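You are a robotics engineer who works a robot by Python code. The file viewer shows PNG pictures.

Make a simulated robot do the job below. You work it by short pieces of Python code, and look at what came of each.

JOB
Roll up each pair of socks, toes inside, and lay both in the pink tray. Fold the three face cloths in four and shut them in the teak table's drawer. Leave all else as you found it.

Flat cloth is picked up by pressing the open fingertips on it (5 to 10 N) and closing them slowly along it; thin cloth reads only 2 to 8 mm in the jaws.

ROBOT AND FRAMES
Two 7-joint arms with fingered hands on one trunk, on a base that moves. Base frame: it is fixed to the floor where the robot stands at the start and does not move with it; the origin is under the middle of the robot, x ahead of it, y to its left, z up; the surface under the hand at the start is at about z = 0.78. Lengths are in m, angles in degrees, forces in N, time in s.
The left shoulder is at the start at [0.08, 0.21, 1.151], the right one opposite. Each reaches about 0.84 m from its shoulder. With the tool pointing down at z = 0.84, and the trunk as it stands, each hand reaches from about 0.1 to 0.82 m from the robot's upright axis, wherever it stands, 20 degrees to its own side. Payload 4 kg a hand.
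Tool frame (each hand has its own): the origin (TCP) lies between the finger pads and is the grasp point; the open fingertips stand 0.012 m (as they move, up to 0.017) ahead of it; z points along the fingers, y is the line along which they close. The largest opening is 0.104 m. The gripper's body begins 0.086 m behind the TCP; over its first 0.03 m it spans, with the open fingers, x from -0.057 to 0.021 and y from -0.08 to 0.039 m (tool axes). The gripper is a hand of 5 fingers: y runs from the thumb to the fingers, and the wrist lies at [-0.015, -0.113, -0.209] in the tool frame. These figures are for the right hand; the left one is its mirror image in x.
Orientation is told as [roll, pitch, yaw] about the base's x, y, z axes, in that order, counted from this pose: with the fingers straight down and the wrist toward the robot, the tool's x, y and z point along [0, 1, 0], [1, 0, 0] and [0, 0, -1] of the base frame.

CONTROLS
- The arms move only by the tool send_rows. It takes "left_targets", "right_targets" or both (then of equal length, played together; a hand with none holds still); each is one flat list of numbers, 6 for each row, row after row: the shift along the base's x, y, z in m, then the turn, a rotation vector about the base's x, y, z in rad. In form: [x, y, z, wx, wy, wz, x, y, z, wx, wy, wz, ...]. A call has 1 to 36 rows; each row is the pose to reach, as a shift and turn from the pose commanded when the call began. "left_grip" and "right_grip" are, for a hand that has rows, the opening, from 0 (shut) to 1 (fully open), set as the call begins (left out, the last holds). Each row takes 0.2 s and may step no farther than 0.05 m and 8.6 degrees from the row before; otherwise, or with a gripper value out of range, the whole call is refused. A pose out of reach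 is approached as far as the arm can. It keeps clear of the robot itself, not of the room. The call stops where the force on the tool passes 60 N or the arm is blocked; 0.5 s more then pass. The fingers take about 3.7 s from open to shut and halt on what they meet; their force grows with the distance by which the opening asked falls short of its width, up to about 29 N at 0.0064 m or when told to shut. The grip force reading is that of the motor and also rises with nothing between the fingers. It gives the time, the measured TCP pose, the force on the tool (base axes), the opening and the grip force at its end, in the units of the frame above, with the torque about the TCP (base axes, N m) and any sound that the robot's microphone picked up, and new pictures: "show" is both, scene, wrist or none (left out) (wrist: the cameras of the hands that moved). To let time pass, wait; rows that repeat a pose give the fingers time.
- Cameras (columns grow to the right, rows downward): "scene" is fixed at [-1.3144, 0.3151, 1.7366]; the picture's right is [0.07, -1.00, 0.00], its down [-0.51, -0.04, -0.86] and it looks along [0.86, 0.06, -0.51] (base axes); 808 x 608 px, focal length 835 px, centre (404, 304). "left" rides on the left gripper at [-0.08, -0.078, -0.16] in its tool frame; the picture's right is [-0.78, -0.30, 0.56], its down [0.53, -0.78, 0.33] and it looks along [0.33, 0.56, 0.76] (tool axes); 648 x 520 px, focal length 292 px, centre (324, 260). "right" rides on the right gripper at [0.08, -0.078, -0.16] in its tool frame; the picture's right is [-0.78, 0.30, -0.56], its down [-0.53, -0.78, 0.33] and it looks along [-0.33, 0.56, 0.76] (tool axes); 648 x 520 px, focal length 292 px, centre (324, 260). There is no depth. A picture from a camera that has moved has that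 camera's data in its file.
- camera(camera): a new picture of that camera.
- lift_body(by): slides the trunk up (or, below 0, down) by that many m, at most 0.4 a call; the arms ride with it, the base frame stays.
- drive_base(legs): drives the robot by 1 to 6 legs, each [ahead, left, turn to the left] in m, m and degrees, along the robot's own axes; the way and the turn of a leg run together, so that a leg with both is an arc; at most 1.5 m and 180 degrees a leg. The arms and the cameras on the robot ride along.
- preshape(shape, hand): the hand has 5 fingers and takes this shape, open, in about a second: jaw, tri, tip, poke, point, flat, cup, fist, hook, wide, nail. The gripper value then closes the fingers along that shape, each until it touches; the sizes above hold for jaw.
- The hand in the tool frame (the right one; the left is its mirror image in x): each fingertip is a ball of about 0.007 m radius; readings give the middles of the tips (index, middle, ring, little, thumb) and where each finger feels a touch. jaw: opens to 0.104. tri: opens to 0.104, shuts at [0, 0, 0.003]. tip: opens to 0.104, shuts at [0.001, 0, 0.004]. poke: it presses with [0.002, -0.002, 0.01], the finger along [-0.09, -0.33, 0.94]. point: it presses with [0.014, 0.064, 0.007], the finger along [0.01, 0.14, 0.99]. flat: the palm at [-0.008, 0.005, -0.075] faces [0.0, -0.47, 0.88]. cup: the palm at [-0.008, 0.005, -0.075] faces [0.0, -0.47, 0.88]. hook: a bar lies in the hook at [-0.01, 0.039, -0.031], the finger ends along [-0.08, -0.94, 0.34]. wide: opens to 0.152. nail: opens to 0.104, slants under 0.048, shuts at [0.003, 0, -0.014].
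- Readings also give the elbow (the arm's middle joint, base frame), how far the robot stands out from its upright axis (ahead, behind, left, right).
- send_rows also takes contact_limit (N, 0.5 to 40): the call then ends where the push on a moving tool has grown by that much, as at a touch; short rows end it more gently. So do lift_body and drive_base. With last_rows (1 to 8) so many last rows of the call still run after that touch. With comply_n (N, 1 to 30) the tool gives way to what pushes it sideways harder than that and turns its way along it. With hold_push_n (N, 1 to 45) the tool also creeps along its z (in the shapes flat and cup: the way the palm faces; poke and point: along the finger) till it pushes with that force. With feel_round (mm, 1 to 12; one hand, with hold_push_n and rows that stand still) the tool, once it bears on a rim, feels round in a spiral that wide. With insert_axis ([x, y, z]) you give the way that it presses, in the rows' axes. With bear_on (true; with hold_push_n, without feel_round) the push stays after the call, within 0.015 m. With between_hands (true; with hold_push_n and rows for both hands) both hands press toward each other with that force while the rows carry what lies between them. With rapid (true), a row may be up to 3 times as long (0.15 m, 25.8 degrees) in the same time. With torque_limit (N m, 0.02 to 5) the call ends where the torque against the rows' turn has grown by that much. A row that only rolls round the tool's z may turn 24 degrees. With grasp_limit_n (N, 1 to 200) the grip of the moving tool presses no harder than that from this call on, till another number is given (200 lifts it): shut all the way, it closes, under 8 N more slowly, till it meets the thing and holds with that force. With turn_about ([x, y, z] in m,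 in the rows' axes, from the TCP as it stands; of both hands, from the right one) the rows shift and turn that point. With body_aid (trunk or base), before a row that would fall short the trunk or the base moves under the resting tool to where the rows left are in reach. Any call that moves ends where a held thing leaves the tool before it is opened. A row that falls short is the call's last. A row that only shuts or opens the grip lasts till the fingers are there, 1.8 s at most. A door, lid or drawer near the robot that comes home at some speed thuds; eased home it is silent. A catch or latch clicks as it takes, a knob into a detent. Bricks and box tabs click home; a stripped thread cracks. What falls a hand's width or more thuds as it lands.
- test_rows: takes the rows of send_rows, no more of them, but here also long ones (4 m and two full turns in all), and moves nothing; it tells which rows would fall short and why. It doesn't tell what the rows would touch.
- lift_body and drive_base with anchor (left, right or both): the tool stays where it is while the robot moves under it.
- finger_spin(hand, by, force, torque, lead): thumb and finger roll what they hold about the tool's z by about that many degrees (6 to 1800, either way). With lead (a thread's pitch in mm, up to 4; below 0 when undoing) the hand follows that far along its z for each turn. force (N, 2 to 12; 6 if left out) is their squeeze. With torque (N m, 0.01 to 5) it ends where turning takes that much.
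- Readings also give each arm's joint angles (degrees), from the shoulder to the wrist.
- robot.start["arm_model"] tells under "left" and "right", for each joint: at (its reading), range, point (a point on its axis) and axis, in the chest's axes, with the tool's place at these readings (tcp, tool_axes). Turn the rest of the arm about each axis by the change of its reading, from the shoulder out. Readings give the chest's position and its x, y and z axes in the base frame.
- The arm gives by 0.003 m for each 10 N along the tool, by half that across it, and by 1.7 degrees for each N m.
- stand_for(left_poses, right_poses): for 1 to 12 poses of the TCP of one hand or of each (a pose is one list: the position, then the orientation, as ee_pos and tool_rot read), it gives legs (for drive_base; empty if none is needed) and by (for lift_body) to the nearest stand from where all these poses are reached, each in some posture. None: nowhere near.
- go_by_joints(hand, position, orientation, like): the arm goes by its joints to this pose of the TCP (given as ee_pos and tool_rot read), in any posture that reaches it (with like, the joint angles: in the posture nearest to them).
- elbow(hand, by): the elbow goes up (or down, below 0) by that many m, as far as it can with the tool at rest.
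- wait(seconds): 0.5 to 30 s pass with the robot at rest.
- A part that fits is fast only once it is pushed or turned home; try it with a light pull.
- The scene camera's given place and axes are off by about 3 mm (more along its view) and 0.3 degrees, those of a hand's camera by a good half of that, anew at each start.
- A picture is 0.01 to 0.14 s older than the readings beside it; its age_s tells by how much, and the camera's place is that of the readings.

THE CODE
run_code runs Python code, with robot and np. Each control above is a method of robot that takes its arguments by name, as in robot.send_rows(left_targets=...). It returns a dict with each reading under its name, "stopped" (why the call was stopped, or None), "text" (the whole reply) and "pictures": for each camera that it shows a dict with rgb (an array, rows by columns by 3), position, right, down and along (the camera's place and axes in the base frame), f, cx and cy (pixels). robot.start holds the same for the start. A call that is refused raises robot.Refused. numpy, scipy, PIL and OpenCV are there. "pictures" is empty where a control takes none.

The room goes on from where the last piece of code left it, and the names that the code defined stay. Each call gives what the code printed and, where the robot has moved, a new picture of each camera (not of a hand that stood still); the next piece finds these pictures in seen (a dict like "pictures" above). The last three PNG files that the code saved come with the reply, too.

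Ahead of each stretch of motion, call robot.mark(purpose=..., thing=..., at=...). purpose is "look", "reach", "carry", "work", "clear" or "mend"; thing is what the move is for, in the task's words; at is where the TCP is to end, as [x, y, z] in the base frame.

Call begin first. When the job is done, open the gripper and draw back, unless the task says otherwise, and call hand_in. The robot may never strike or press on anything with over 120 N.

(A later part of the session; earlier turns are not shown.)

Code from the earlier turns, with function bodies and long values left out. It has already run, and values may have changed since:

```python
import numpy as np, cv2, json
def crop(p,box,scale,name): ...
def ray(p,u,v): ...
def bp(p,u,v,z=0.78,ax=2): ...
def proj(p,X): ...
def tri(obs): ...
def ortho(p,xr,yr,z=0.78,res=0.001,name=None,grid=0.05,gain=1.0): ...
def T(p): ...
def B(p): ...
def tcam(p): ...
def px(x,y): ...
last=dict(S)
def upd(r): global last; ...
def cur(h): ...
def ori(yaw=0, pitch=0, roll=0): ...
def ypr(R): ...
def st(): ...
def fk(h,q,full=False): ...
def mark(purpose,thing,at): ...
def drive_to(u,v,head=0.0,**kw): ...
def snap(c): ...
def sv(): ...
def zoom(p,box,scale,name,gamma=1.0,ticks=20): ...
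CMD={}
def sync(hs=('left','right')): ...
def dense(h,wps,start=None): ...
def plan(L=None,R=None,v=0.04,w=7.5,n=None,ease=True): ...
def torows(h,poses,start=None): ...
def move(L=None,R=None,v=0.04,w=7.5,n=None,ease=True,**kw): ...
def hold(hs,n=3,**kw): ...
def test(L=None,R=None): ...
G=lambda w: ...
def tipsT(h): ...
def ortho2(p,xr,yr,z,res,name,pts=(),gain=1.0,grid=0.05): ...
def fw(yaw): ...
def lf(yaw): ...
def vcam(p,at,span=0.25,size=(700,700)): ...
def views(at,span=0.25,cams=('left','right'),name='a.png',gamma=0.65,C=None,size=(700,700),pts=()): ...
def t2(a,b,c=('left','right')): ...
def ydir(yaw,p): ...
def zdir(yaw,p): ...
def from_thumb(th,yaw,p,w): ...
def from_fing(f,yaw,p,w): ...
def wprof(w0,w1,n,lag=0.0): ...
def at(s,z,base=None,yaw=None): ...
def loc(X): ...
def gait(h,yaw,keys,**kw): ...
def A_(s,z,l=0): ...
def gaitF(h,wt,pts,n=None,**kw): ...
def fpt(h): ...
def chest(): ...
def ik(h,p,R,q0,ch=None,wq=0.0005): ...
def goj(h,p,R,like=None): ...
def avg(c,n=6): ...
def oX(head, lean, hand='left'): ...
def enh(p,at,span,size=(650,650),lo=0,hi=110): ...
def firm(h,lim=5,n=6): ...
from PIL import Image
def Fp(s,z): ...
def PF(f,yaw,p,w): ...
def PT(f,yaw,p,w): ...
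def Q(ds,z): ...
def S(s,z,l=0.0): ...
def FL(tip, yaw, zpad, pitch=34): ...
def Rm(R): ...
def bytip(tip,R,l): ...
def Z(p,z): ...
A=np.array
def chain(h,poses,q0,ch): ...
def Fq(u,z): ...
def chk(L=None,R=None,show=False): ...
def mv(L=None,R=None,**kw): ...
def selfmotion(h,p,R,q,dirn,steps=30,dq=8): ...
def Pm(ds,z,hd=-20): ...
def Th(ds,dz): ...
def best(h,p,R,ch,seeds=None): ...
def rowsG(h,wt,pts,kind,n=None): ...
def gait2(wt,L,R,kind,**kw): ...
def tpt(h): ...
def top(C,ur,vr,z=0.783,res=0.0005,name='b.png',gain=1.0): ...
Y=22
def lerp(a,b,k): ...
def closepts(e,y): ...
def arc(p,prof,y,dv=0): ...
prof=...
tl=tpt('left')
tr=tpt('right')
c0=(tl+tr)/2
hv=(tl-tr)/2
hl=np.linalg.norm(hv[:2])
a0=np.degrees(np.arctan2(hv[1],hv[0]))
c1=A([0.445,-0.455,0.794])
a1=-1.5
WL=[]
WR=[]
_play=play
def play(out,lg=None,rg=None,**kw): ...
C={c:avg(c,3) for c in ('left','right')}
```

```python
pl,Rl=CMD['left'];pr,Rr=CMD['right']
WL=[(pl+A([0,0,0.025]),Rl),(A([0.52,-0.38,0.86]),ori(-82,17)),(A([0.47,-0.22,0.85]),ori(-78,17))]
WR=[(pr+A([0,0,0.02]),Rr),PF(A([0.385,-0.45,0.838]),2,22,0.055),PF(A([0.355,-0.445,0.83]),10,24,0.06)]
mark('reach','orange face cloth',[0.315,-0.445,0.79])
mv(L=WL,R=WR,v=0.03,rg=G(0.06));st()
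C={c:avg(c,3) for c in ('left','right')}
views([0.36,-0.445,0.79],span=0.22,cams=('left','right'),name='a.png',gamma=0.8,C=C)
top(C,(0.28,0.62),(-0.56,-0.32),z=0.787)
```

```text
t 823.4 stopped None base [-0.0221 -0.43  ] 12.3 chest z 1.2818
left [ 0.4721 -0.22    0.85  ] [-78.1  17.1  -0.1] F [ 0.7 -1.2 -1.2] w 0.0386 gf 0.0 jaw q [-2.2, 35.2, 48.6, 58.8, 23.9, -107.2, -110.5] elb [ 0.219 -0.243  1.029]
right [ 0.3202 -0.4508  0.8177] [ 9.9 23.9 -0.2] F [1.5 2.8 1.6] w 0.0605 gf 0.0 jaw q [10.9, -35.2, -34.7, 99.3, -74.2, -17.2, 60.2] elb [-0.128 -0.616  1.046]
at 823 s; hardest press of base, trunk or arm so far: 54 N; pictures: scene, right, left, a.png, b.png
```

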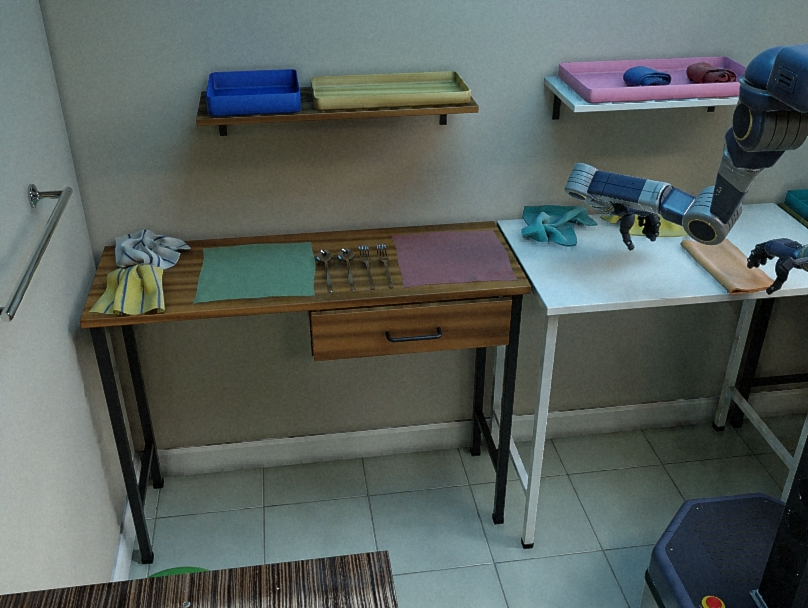

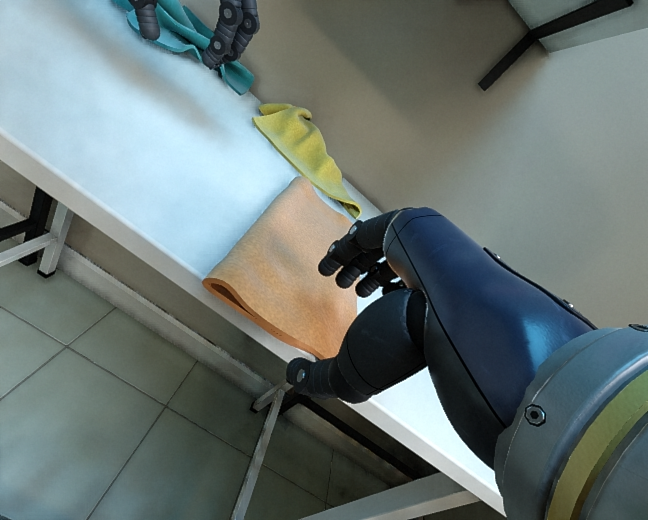

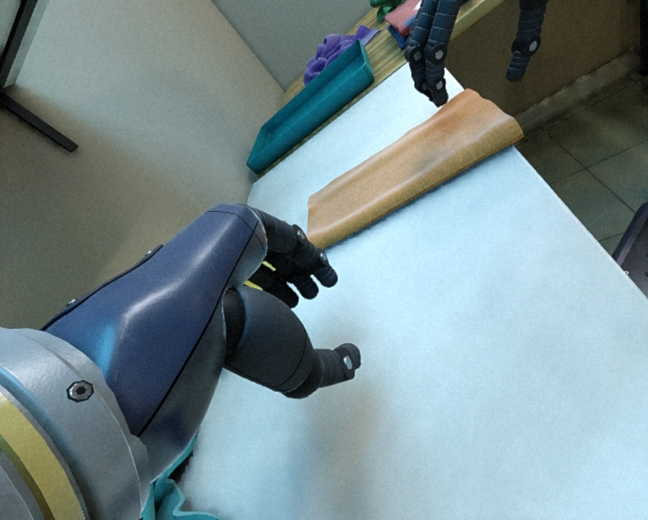

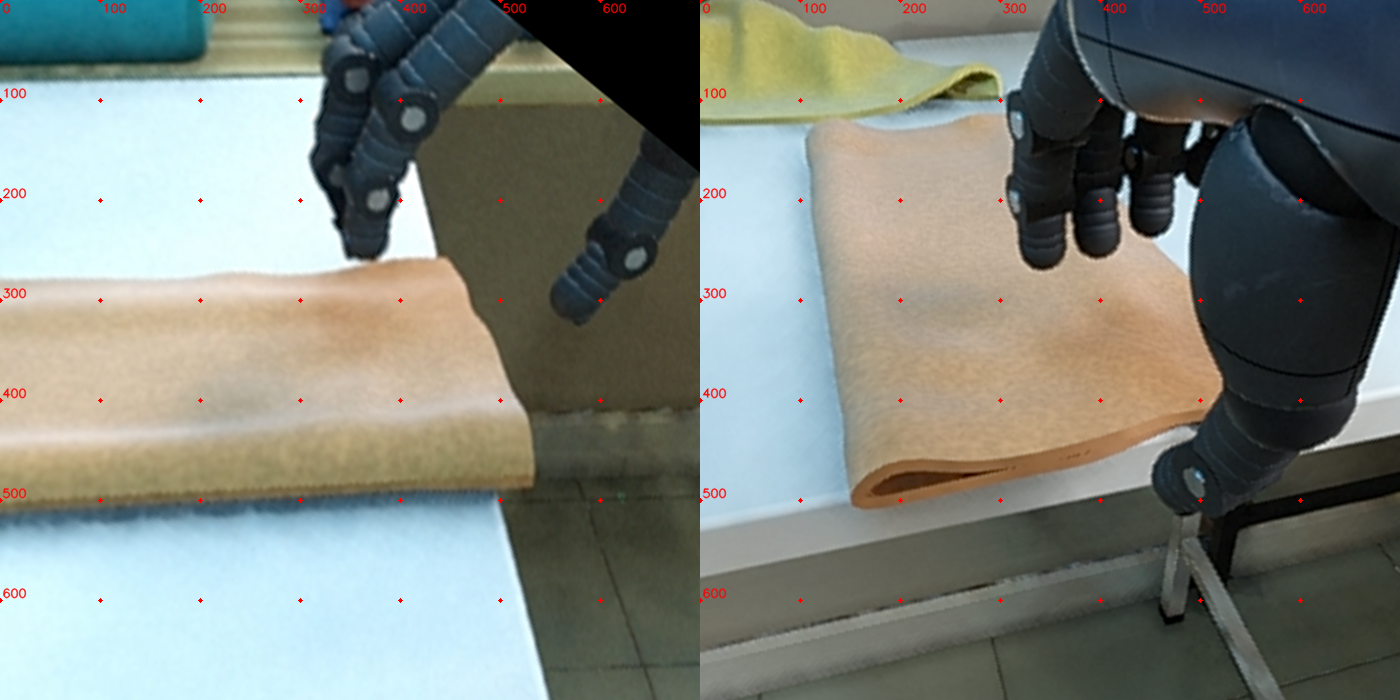

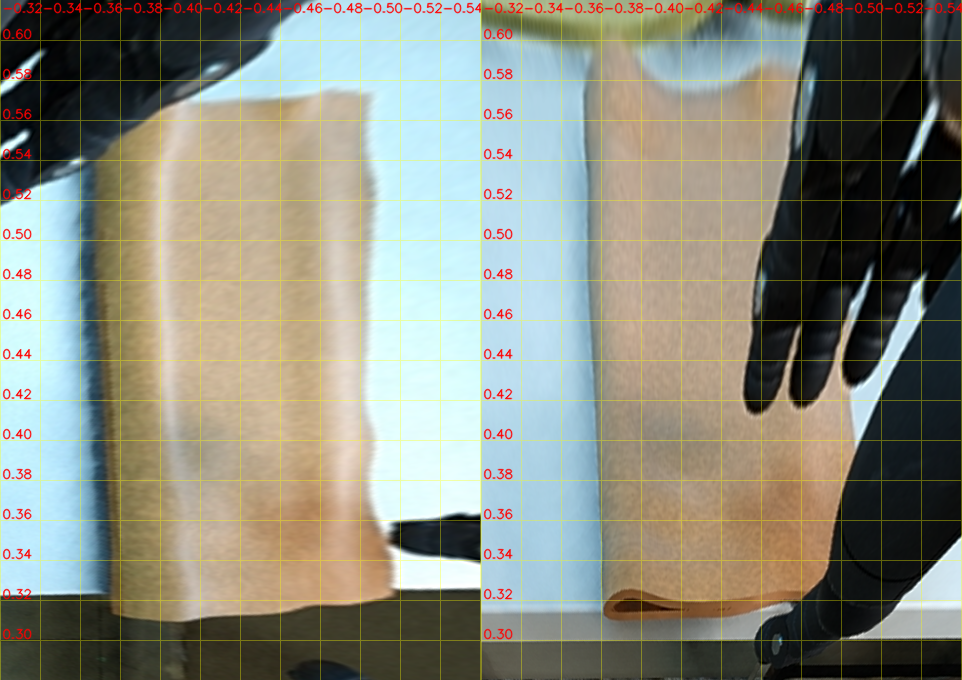

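```python
zc=0.7925;Y2=6
f=A([0.346,-0.438,zc]);e=A([0.325,-0.44,zc])
mv(R=[PF(Z(f,0.81),Y2,27,0.06),PF(f,Y2,28,0.06)],v=0.012)
mv(R=[PF(lerp(f,e,0.55),Y2,40,0.06),PF(e,Y2,50,0.06)],v=0.01,w=6);st()
C={c:avg(c,3) for c in ('left','right')}
views([0.31,-0.445,0.785],span=0.18,cams=('left','right'),name='a.png',gamma=0.8,C=C);
```

```text
t 826.6 stopped None base [-0.0221 -0.43  ] 12.3 chest z 1.2816
left [ 0.4715 -0.2204  0.8501] [-78.1  17.1  -0.1] F [ 1.  -2.1 -0.5] w 0.0386 gf 0.0 jaw q [-2.3, 35.1, 48.7, 59.0, 23.9, -107.3, -110.5] elb [ 0.218 -0.242  1.029]
right [ 0.2992 -0.4421  0.7673] [ 5.9 50.2  0.4] F [1.2 3.7 3.3] w 0.0607 gf 0.1 jaw q [-14.3, -19.8, -36.4, 62.0, -130.4, -62.4, 138.4] elb [-0.054 -0.681  1.005]
at 827 s; hardest press of base, trunk or arm so far: 54 N; pictures: scene, right, a.png
```

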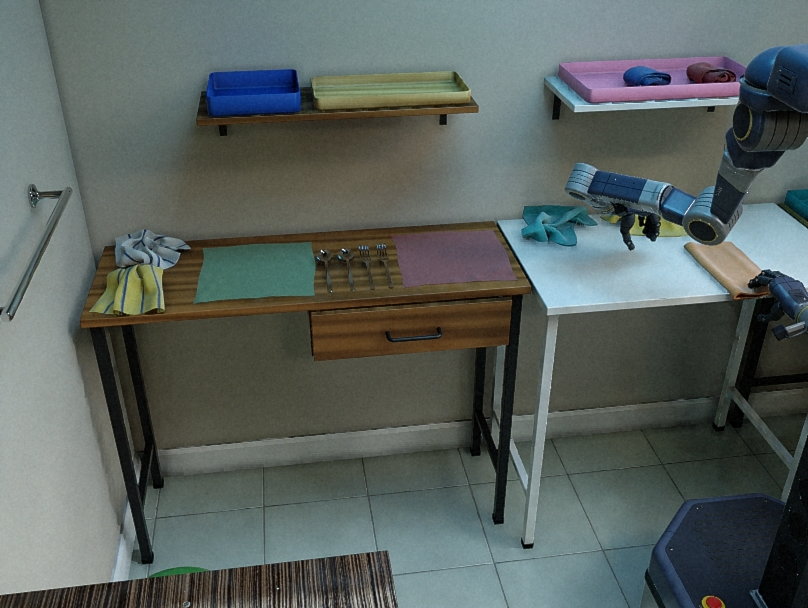

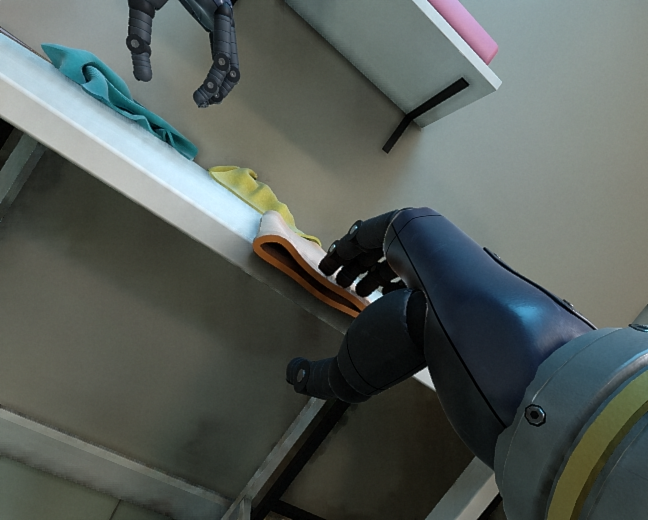

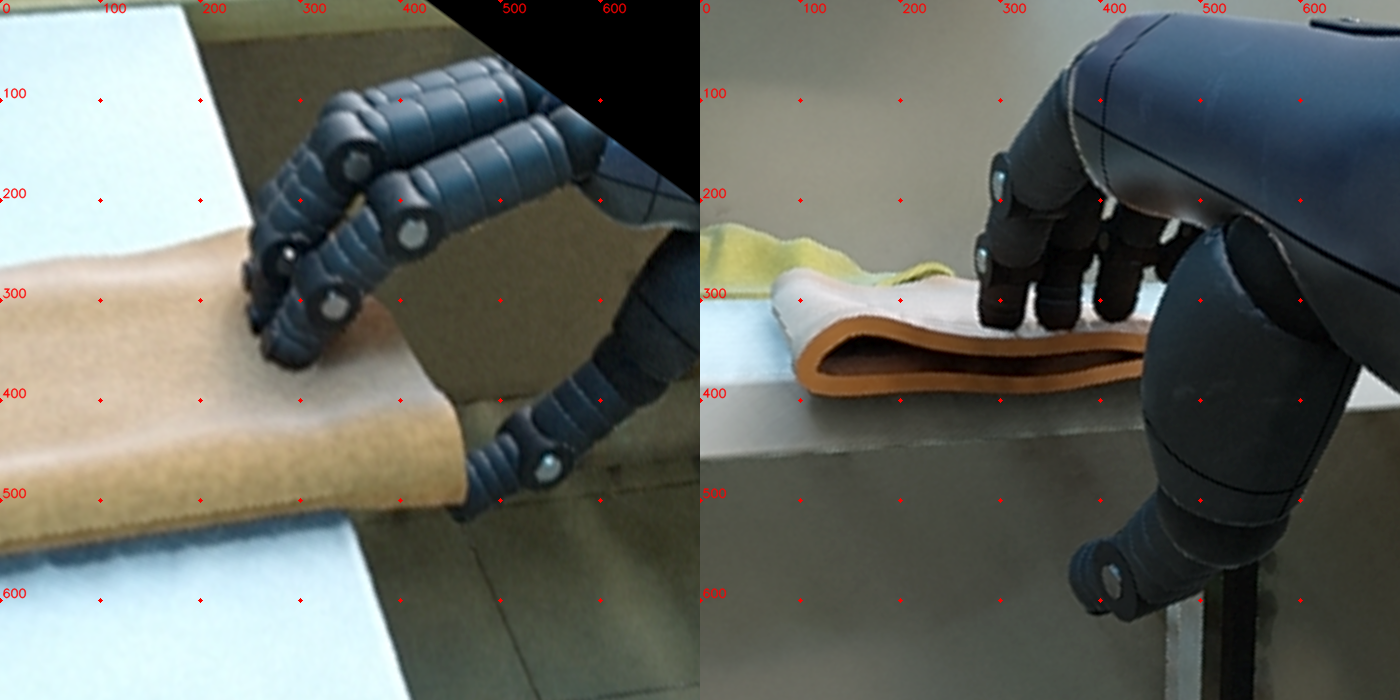

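```python
print(prof)
st()
```

```text
[(0.008, 0.812, 44, 0.0), (0.024, 0.838, 30, 0.1), (0.06, 0.872, 14, 0.3), (0.11, 0.892, 2, 0.5), (0.155, 0.872, -3, 0.75), (0.18, 0.84, -4, 0.9)]
t 826.6 stopped None base [-0.0221 -0.43  ] 12.3 chest z 1.2816
left [ 0.4715 -0.2204  0.8501] [-78.1  17.1  -0.1] F [ 1.  -2.1 -0.5] w 0.0386 gf 0.0 jaw q [-2.3, 35.1, 48.7, 59.0, 23.9, -107.3, -110.5] elb [ 0.218 -0.242  1.029]
right [ 0.2992 -0.4421  0.7673] [ 5.9 50.2  0.4] F [1.2 3.7 3.3] w 0.0607 gf 0.1 jaw q [-14.3, -19.8, -36.4, 62.0, -130.4, -62.4, 138.4] elb [-0.054 -0.681  1.005]
at 827 s; hardest press of base, trunk or arm so far: 54 N; pictures: none, as the robot has not moved
```

```python
print(e,Y2, tipsT('right'))
C={c:avg(c,3) for c in ['scene','left','right']}
Image.fromarray(C['scene']['rgb']).save('a.png')
Image.fromarray(np.hstack([C['left']['rgb'],C['right']['rgb']])).save('b.png')
```

```text
[ 0.325  -0.44    0.7925] 6 [[ 0.3252 -0.4336  0.794 ]
 [ 0.3274 -0.4502  0.7929]
 [ 0.326  -0.4675  0.7948]
 [ 0.32   -0.4821  0.8062]
 [ 0.2775 -0.4445  0.7366]]
at 827 s; hardest press of base, trunk or arm so far: 54 N; pictures: a.png, b.png
```

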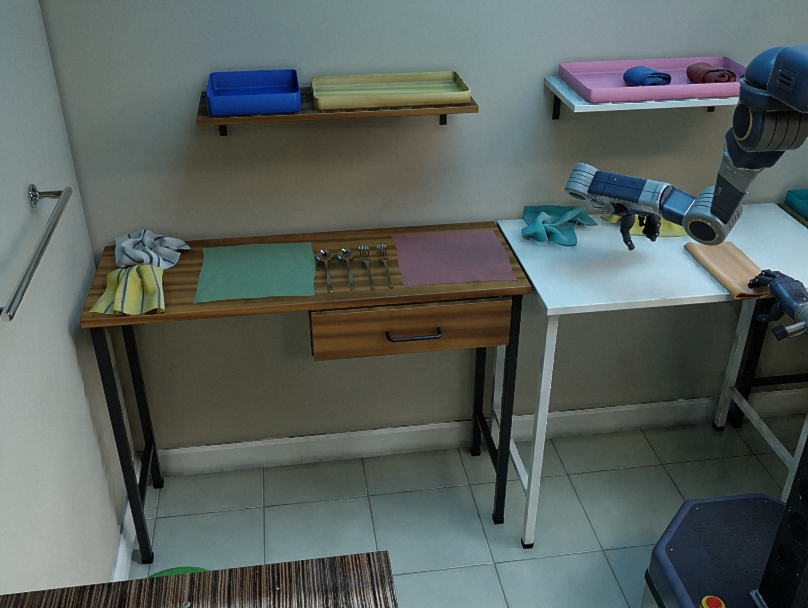

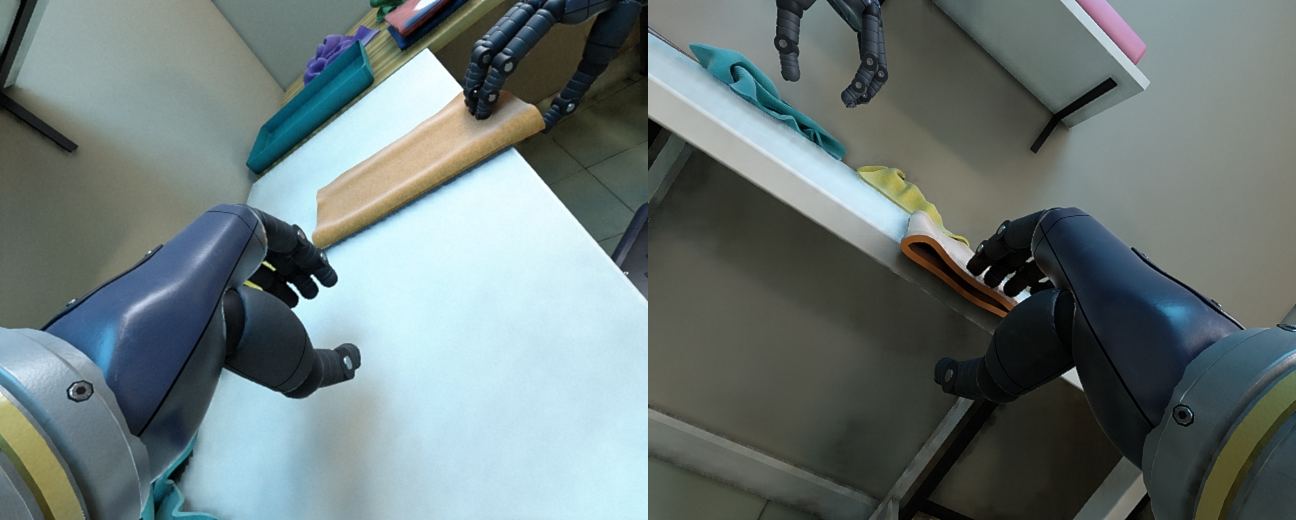

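```python
mark('reach','orange face cloth',e)
gaitF('right',0.0,closepts(e,Y2),grasp_limit_n=12); firm('right')
st()
C={c:avg(c,3) for c in ['scene','left','right']}
top({'left':C['left'],'scene':C['scene']},(0.25,0.65),(-0.58,-0.28),z=0.787)
```

```text
right grip 12.2 0.0 [[0.0067, 0.0053, 0.0046], [-0.0107, 0.0078, 0.0053], [-0.0278, 0.0016, 0.0012], [-0.0413, 0.0025, -0.0128], [-0.0006, -0.013, 0.0043]]
t 829.4 stopped None base [-0.0221 -0.43  ] 12.3 chest z 1.2815
left [ 0.4715 -0.2203  0.85  ] [-78.1  17.1  -0.1] F [ 1.1 -2.1 -0.5] w 0.0386 gf 0.1 jaw q [-2.3, 35.1, 48.7, 59.0, 23.9, -107.3, -110.5] elb [ 0.218 -0.242  1.029]
right [ 0.3145 -0.4405  0.7931] [ 6.1 53.8  0.2] F [-0.9  4.7  3.5] w 0.0 gf 12.2 jaw q [-14.4, -20.0, -34.7, 65.3, -133.2, -62.0, 138.1] elb [-0.055 -0.681  1.005]
at 829 s; hardest press of base, trunk or arm so far: 54 N; pictures: scene, right, b.png
```

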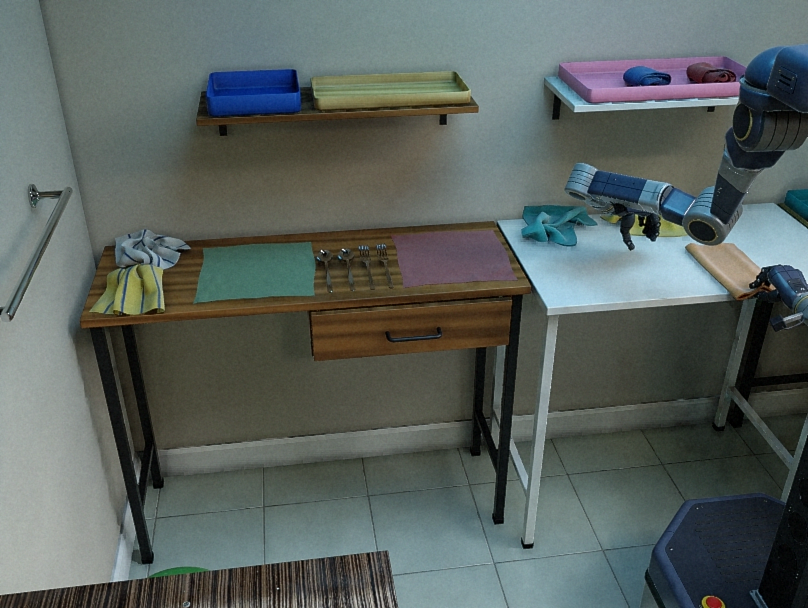

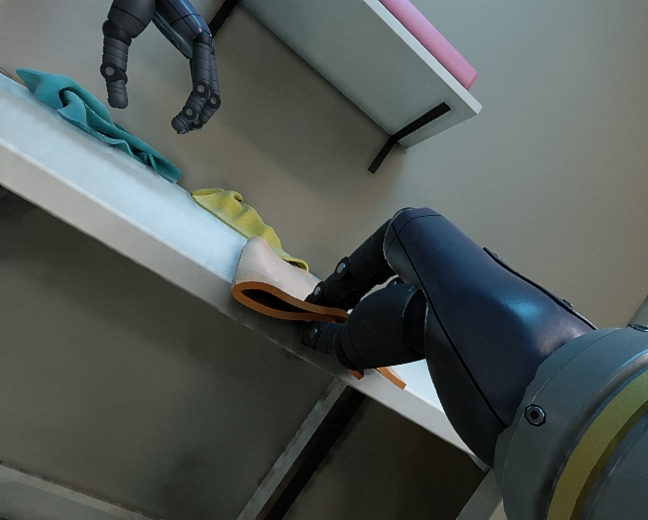

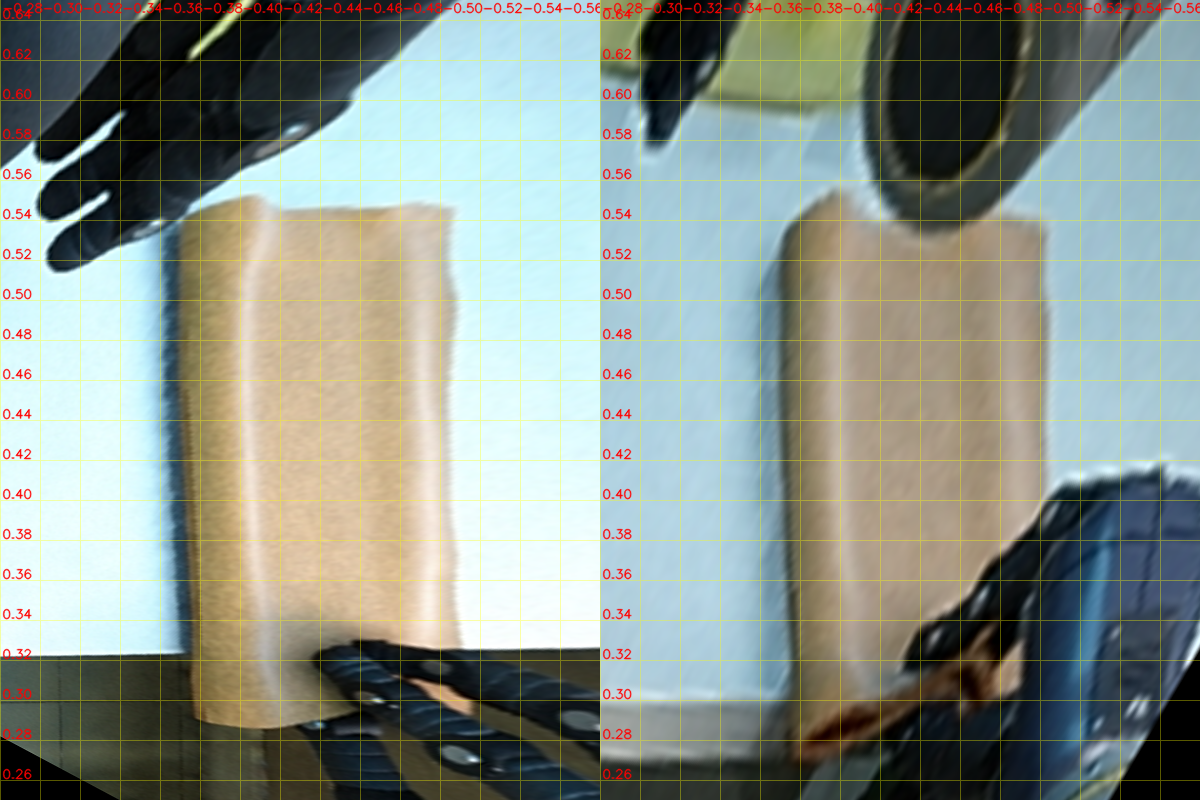

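```python
p,R=CMD['right'];p=p.copy()
pr2=[(0.008,0.812,44,0,6),(0.024,0.838,30,0.1,5),(0.06,0.870,14,0.3,4),(0.11,0.888,0,0.5,2),(0.155,0.870,-10,0.75,0),(0.178,0.842,-16,0.9,0)]
Rr=[(A([p[0]+du,p[1]+0.004*k,z]),ori(y,pt)) for du,z,pt,k,y in pr2]
mark('work','orange face cloth',Rr[-1][0])
mv(R=Rr,v=0.02)
st()
C={c:avg(c,3) for c in ['scene','left','right']}
Image.fromarray(C['left']['rgb']).save('a.png')
top({'left':C['left'],'scene':C['scene']},(0.25,0.65),(-0.58,-0.28),z=0.787)
```

```text
t 834.5 stopped None base [-0.0221 -0.43  ] 12.3 chest z 1.2811
left [ 0.4716 -0.2201  0.8499] [-78.1  17.1  -0.1] F [-0.  -1.5 -0.9] w 0.0386 gf 0.2 jaw q [-2.5, 34.9, 48.8, 59.4, 24.1, -107.5, -110.4] elb [ 0.218 -0.243  1.028]
right [ 0.4926 -0.4383  0.8412] [  0.  -16.2   0. ] F [-1.3  1.8  0.7] w 0.0 gf 11.9 jaw q [-14.0, 30.8, -19.6, 68.7, -1.2, -80.2, 32.5] elb [ 0.192 -0.615  1.014]
at 835 s; hardest press of base, trunk or arm so far: 54 N; pictures: scene, right, a.png, b.png
```

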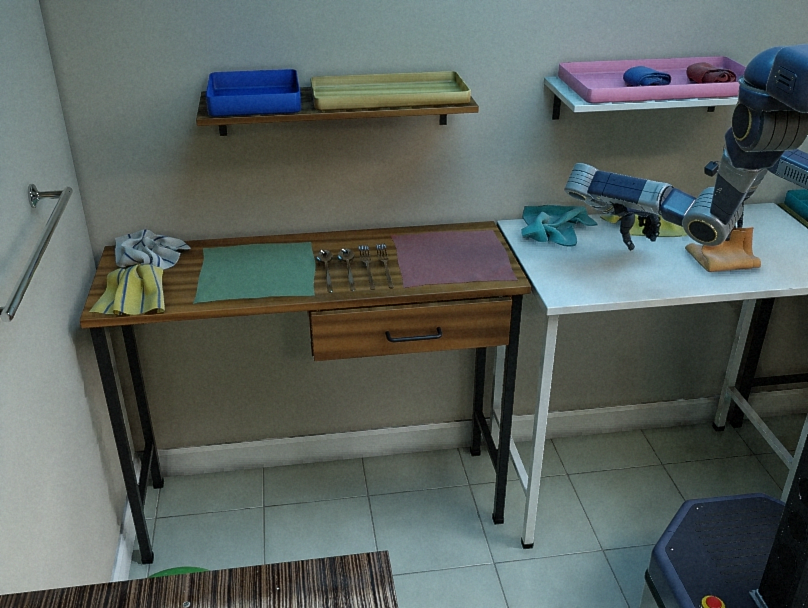

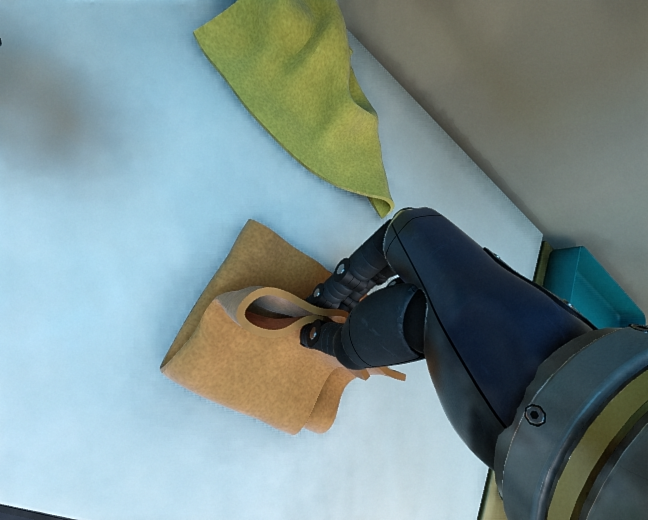

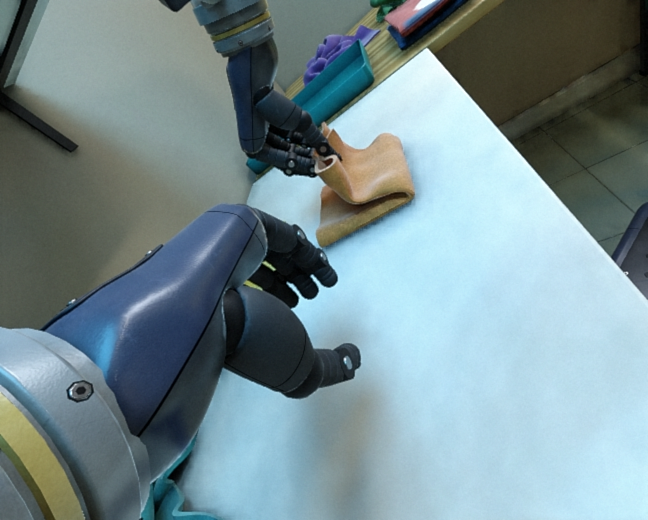

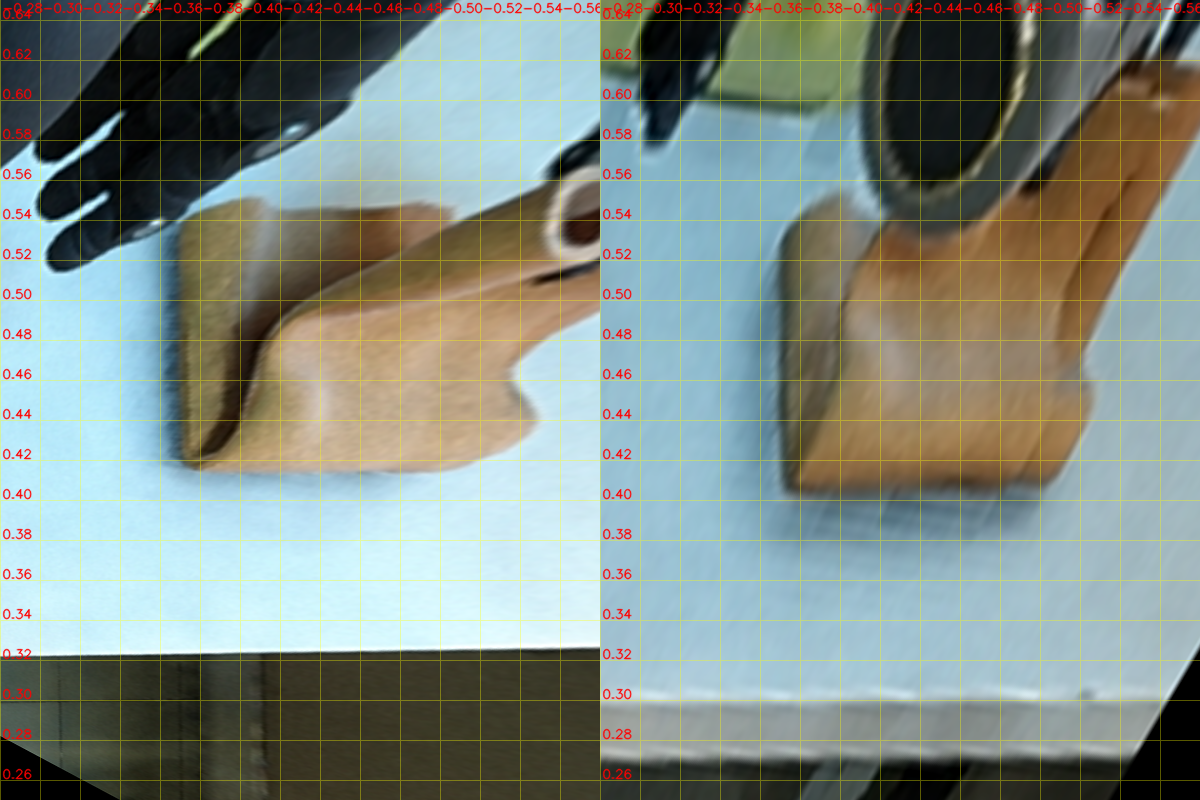

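```python
Rr=[(A([0.500,-0.436,0.824]),ori(0,-14)),(A([0.504,-0.435,0.809]),ori(0,-7))]
mark('work','orange face cloth',Rr[-1][0])
mv(R=Rr,v=0.012)
t=tpt('right');print(t,T(last['right_wrist_force']))
mark('clear','orange face cloth',t+A([0.025,0,0.01]))
gait('right',0,[(0.04,[(Z(t,0.8035),2),(Z(t,0.8025),10),(Z(t,0.802),16)])],grasp_limit_n=200)
st();print(tipsT('right'))
C={c:avg(c,3) for c in ['scene','left','right']}
Image.fromarray(C['left']['rgb']).save('a.png')
top({'left':C['left'],'right':C['right']},(0.35,0.65),(-0.58,-0.28),z=0.79)
```

```text
[ 0.4962 -0.435   0.8069] [-0.6331  1.7774  4.    ]
t 838.1 stopped None base [-0.0221 -0.43  ] 12.3 chest z 1.2811
left [ 0.4714 -0.2202  0.8501] [-78.1  17.1  -0.1] F [ 0.2 -1.  -1.2] w 0.0386 gf 0.1 jaw q [-2.4, 35.0, 48.7, 59.3, 24.0, -107.5, -110.4] elb [ 0.218 -0.242  1.028]
right [ 0.522  -0.435   0.8118] [-0.1 15.7  0.3] F [-1.8  3.6  1.6] w 0.0391 gf 0.1 jaw q [-14.2, 14.7, -24.1, 72.1, -34.9, -47.0, 55.3] elb [ 0.115 -0.635  0.986]
[[ 0.5499 -0.4293  0.8153]
 [ 0.5494 -0.446   0.8155]
 [ 0.5489 -0.4619  0.8192]
 [ 0.5475 -0.4781  0.831 ]
 [ 0.4966 -0.4353  0.8015]]
at 838 s; hardest press of base, trunk or arm so far: 54 N; pictures: scene, right, a.png, b.png
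```

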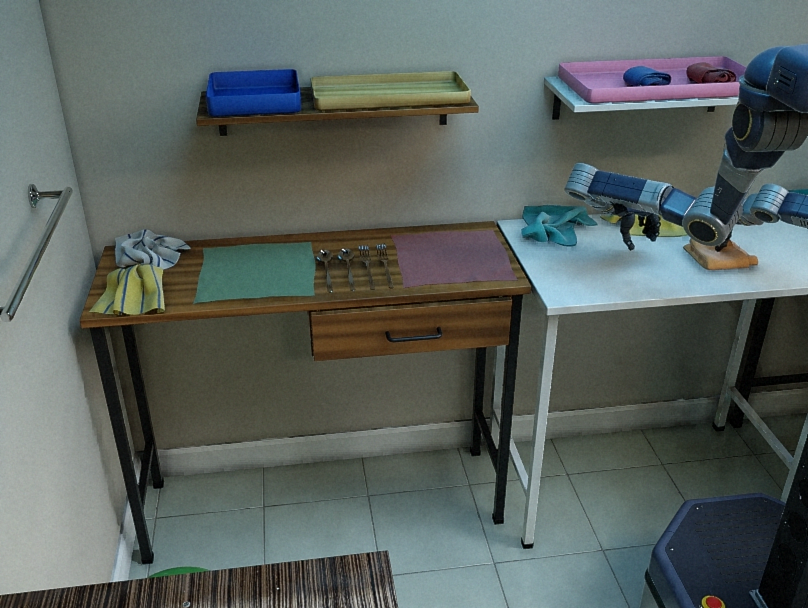

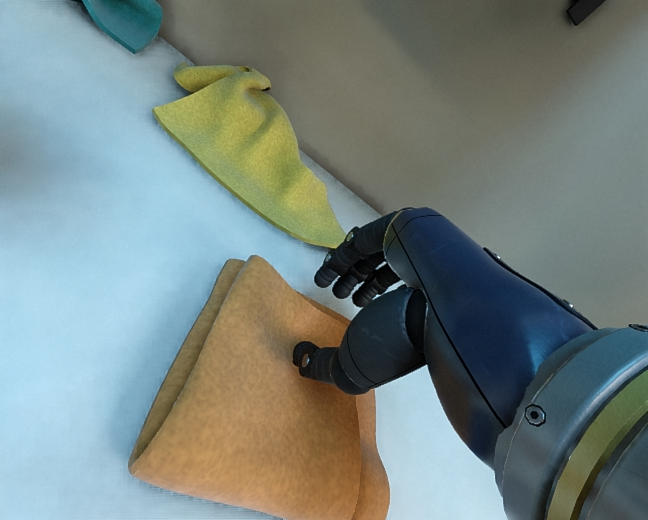

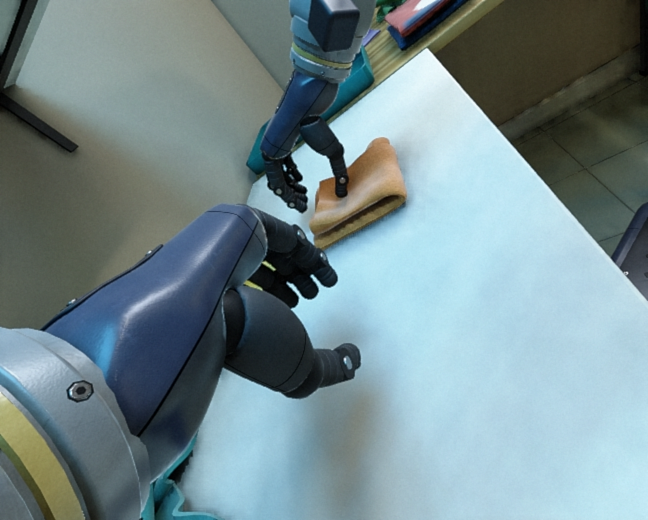

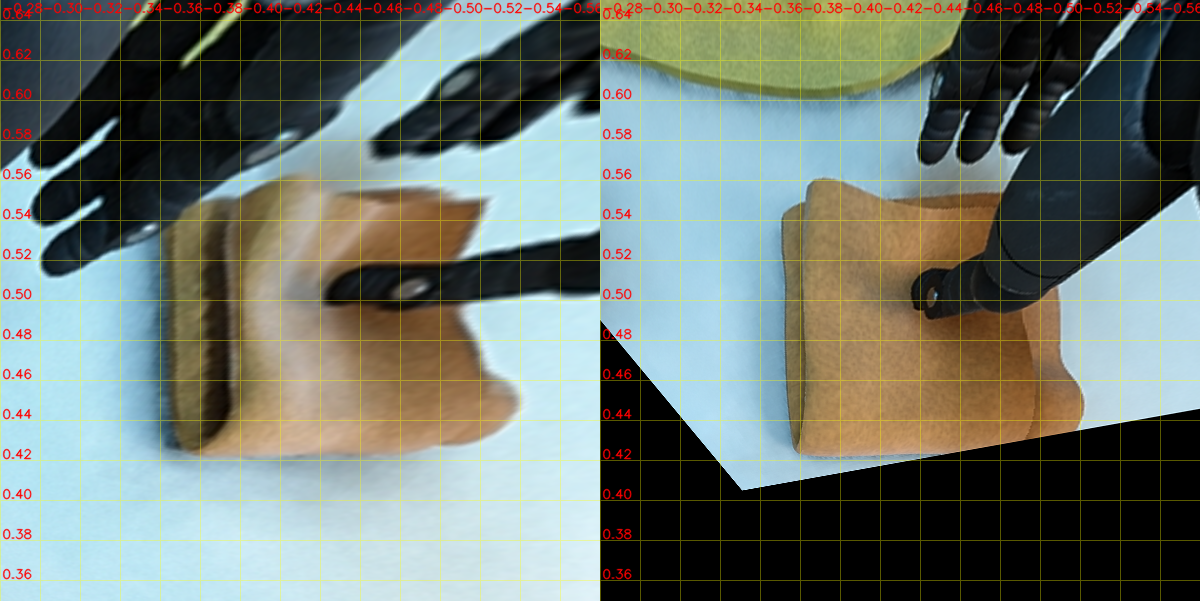

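```python
t=tpt('right')
f=A([0.456,-0.436,0.800])
Rr=[PT(Z(t,0.825),0,14,0.045),PT(Z(t-A([0.008,0,0]),0.846),0,10,0.05),PF(Z(f+A([0.03,0,0]),0.848),3,3,0.06),PF(Z(f,0.828),4,0,0.06)]
mark('reach','orange face cloth',PF(f,4,0,0.06)[0])
mv(R=Rr,v=0.02,rg=G(0.06))
st();print(tipsT('right'))
C={c:avg(c,3) for c in ['scene','left','right']}
Image.fromarray(C['left']['rgb']).save('a.png')
top({'left':C['left'],'right':C['right']},(0.35,0.65),(-0.58,-0.28),z=0.79)
```

```text
t 840.5 stopped None base [-0.0221 -0.43  ] 12.3 chest z 1.2811
left [ 0.4716 -0.2202  0.85  ] [-78.1  17.1  -0.1] F [ 0.1 -0.9 -1.1] w 0.0386 gf 0.1 jaw q [-2.4, 35.0, 48.7, 59.3, 24.0, -107.5, -110.4] elb [ 0.218 -0.242  1.028]
right [ 0.4196 -0.4389  0.8313] [ 4.  -0.  -0.1] F [-0.7  2.5  0.5] w 0.0605 gf 0.1 jaw q [-14.1, 6.5, -23.9, 91.8, -18.9, -67.3, 37.1] elb [ 0.074 -0.645  0.981]
[[ 0.4556 -0.4308  0.8271]
 [ 0.4572 -0.4479  0.8272]
 [ 0.4588 -0.4631  0.8316]
 [ 0.4626 -0.4781  0.8439]
 [ 0.382  -0.4416  0.8286]]
at 840 s; hardest press of base, trunk or arm so far: 54 N; pictures: scene, right, a.png, b.png
```

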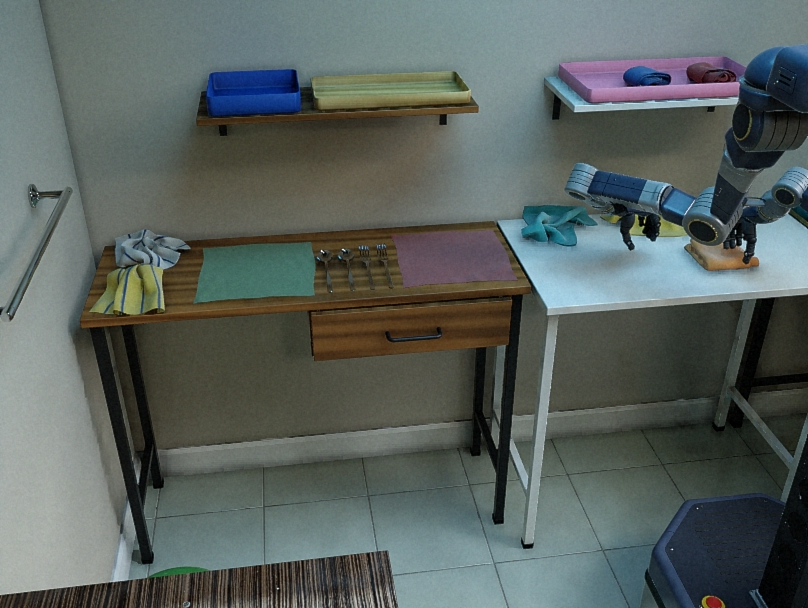

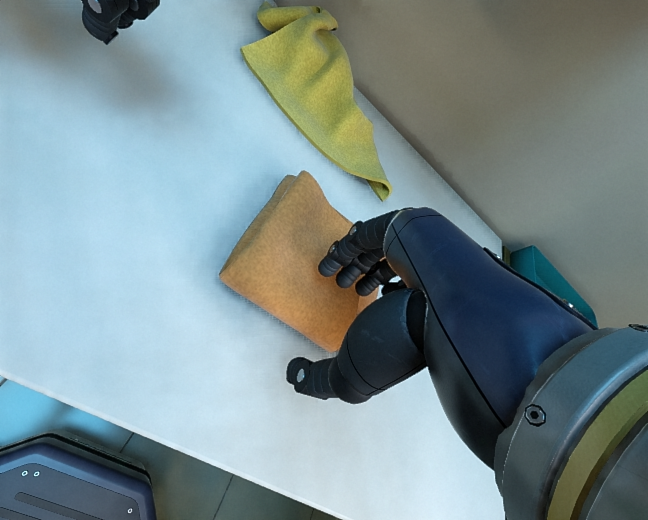

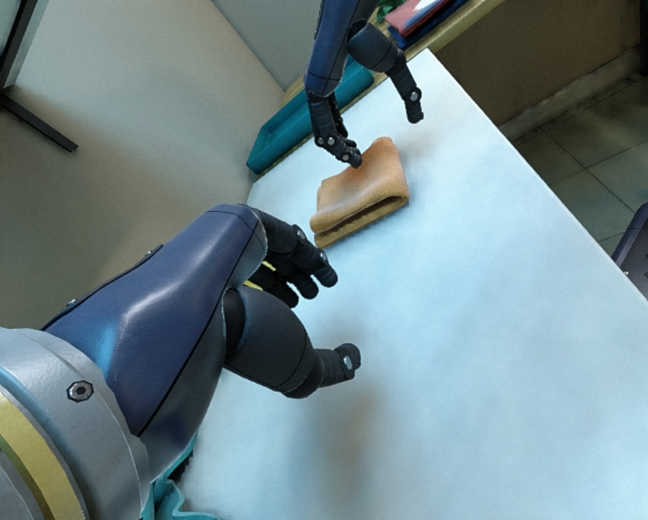

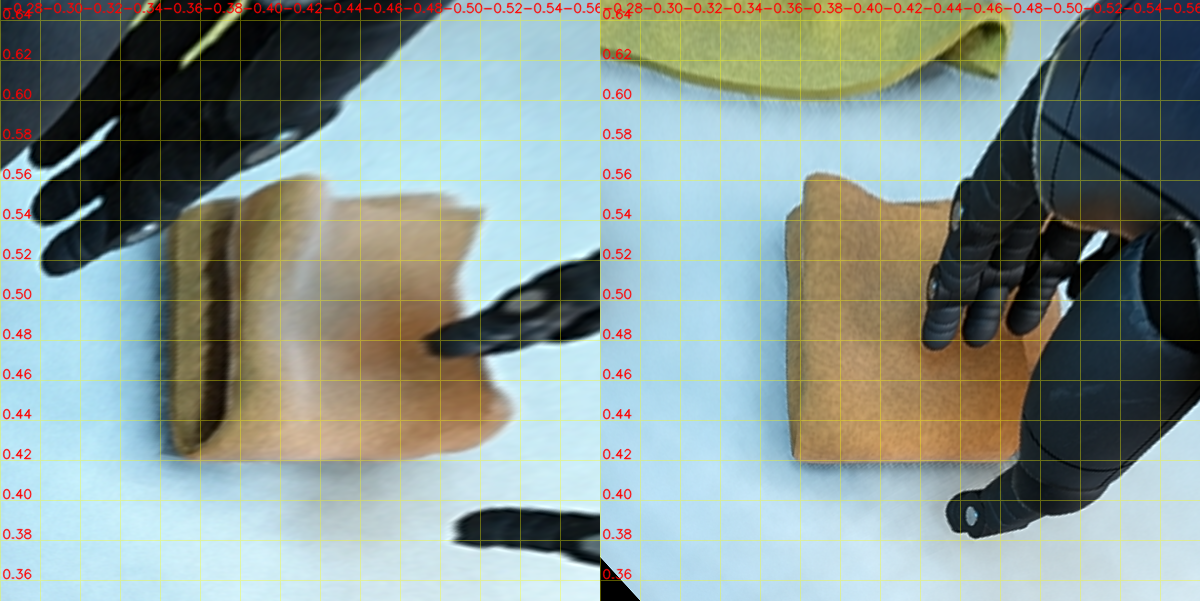

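```python
f=A([0.453,-0.431,0.7995])
mv(R=[PF(Z(f,0.812),4,0,0.06),PF(f,4,0,0.06)],v=0.012)
print(T(last['right_wrist_force']),tipsT('right'),[ (k,last[k]) for k in last if 'right' in k and 'touch' in k])
```

```text
[-1.7545  3.6622  4.7   ] [[ 0.4525 -0.426   0.8001]
 [ 0.4542 -0.443   0.8002]
 [ 0.4558 -0.4582  0.8047]
 [ 0.4595 -0.4733  0.8169]
 [ 0.379  -0.4367  0.8014]] [('right_touch', [[0.0098, 0.0554, 0.0107], None, None, None, None])]
at 842 s; hardest press of base, trunk or arm so far: 54 N; pictures: scene, right
```

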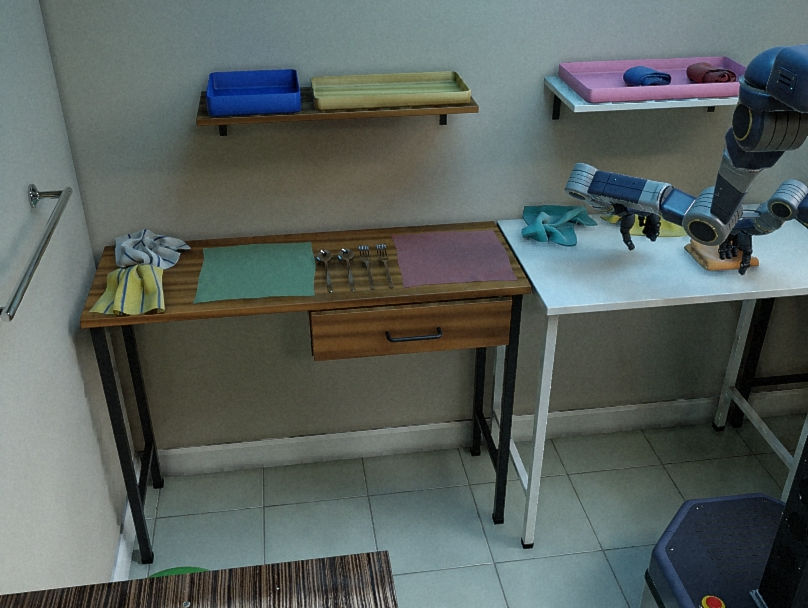

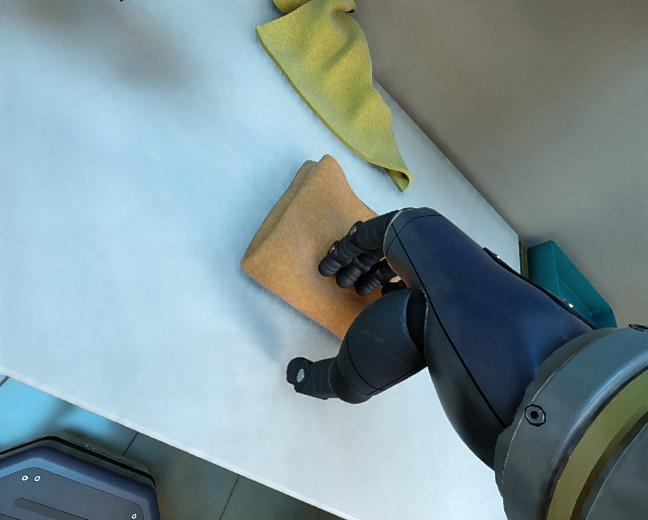

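```python
e=A([0.324,-0.431,0.7995])
Rr=[PF(A([u,-0.431,0.7995]),y,pt,0.06) for u,pt,y in [(0.425,1,4),(0.40,4,4),(0.382,11,5),(0.36,26,5),(0.338,42,6),(0.324,50,6)]]
mark('work','orange face cloth',Rr[-1][0])
mv(R=Rr,v=0.014,w=6)
st();print(tipsT('right'))
C={c:avg(c,3) for c in ['scene','left','right']}
Image.fromarray(C['left']['rgb']).save('a.png')
top({'left':C['left'],'scene':C['scene']},(0.25,0.55),(-0.58,-0.28),z=0.79)
```

```text
t 845.2 stopped None base [-0.0221 -0.43  ] 12.3 chest z 1.2811
left [ 0.4715 -0.2203  0.85  ] [-78.1  17.1  -0.1] F [ 0.3 -0.9 -1.2] w 0.0386 gf 0.0 jaw q [-2.4, 35.1, 48.7, 59.1, 24.0, -107.4, -110.4] elb [ 0.218 -0.242  1.028]
right [ 0.2984 -0.4343  0.7735] [ 5.8 50.2  0. ] F [2.2 4.7 4.5] w 0.0601 gf 0.0 jaw q [-31.9, -15.6, -32.3, 63.1, -115.8, -68.6, 131.9] elb [-0.02  -0.701  0.997]
[[ 0.3242 -0.4261  0.7988]
 [ 0.3268 -0.4426  0.7994]
 [ 0.3247 -0.4586  0.8024]
 [ 0.3186 -0.4746  0.8123]
 [ 0.2765 -0.4365  0.7428]]
at 845 s; hardest press of base, trunk or arm so far: 54 N; pictures: scene, right, a.png, b.png
```

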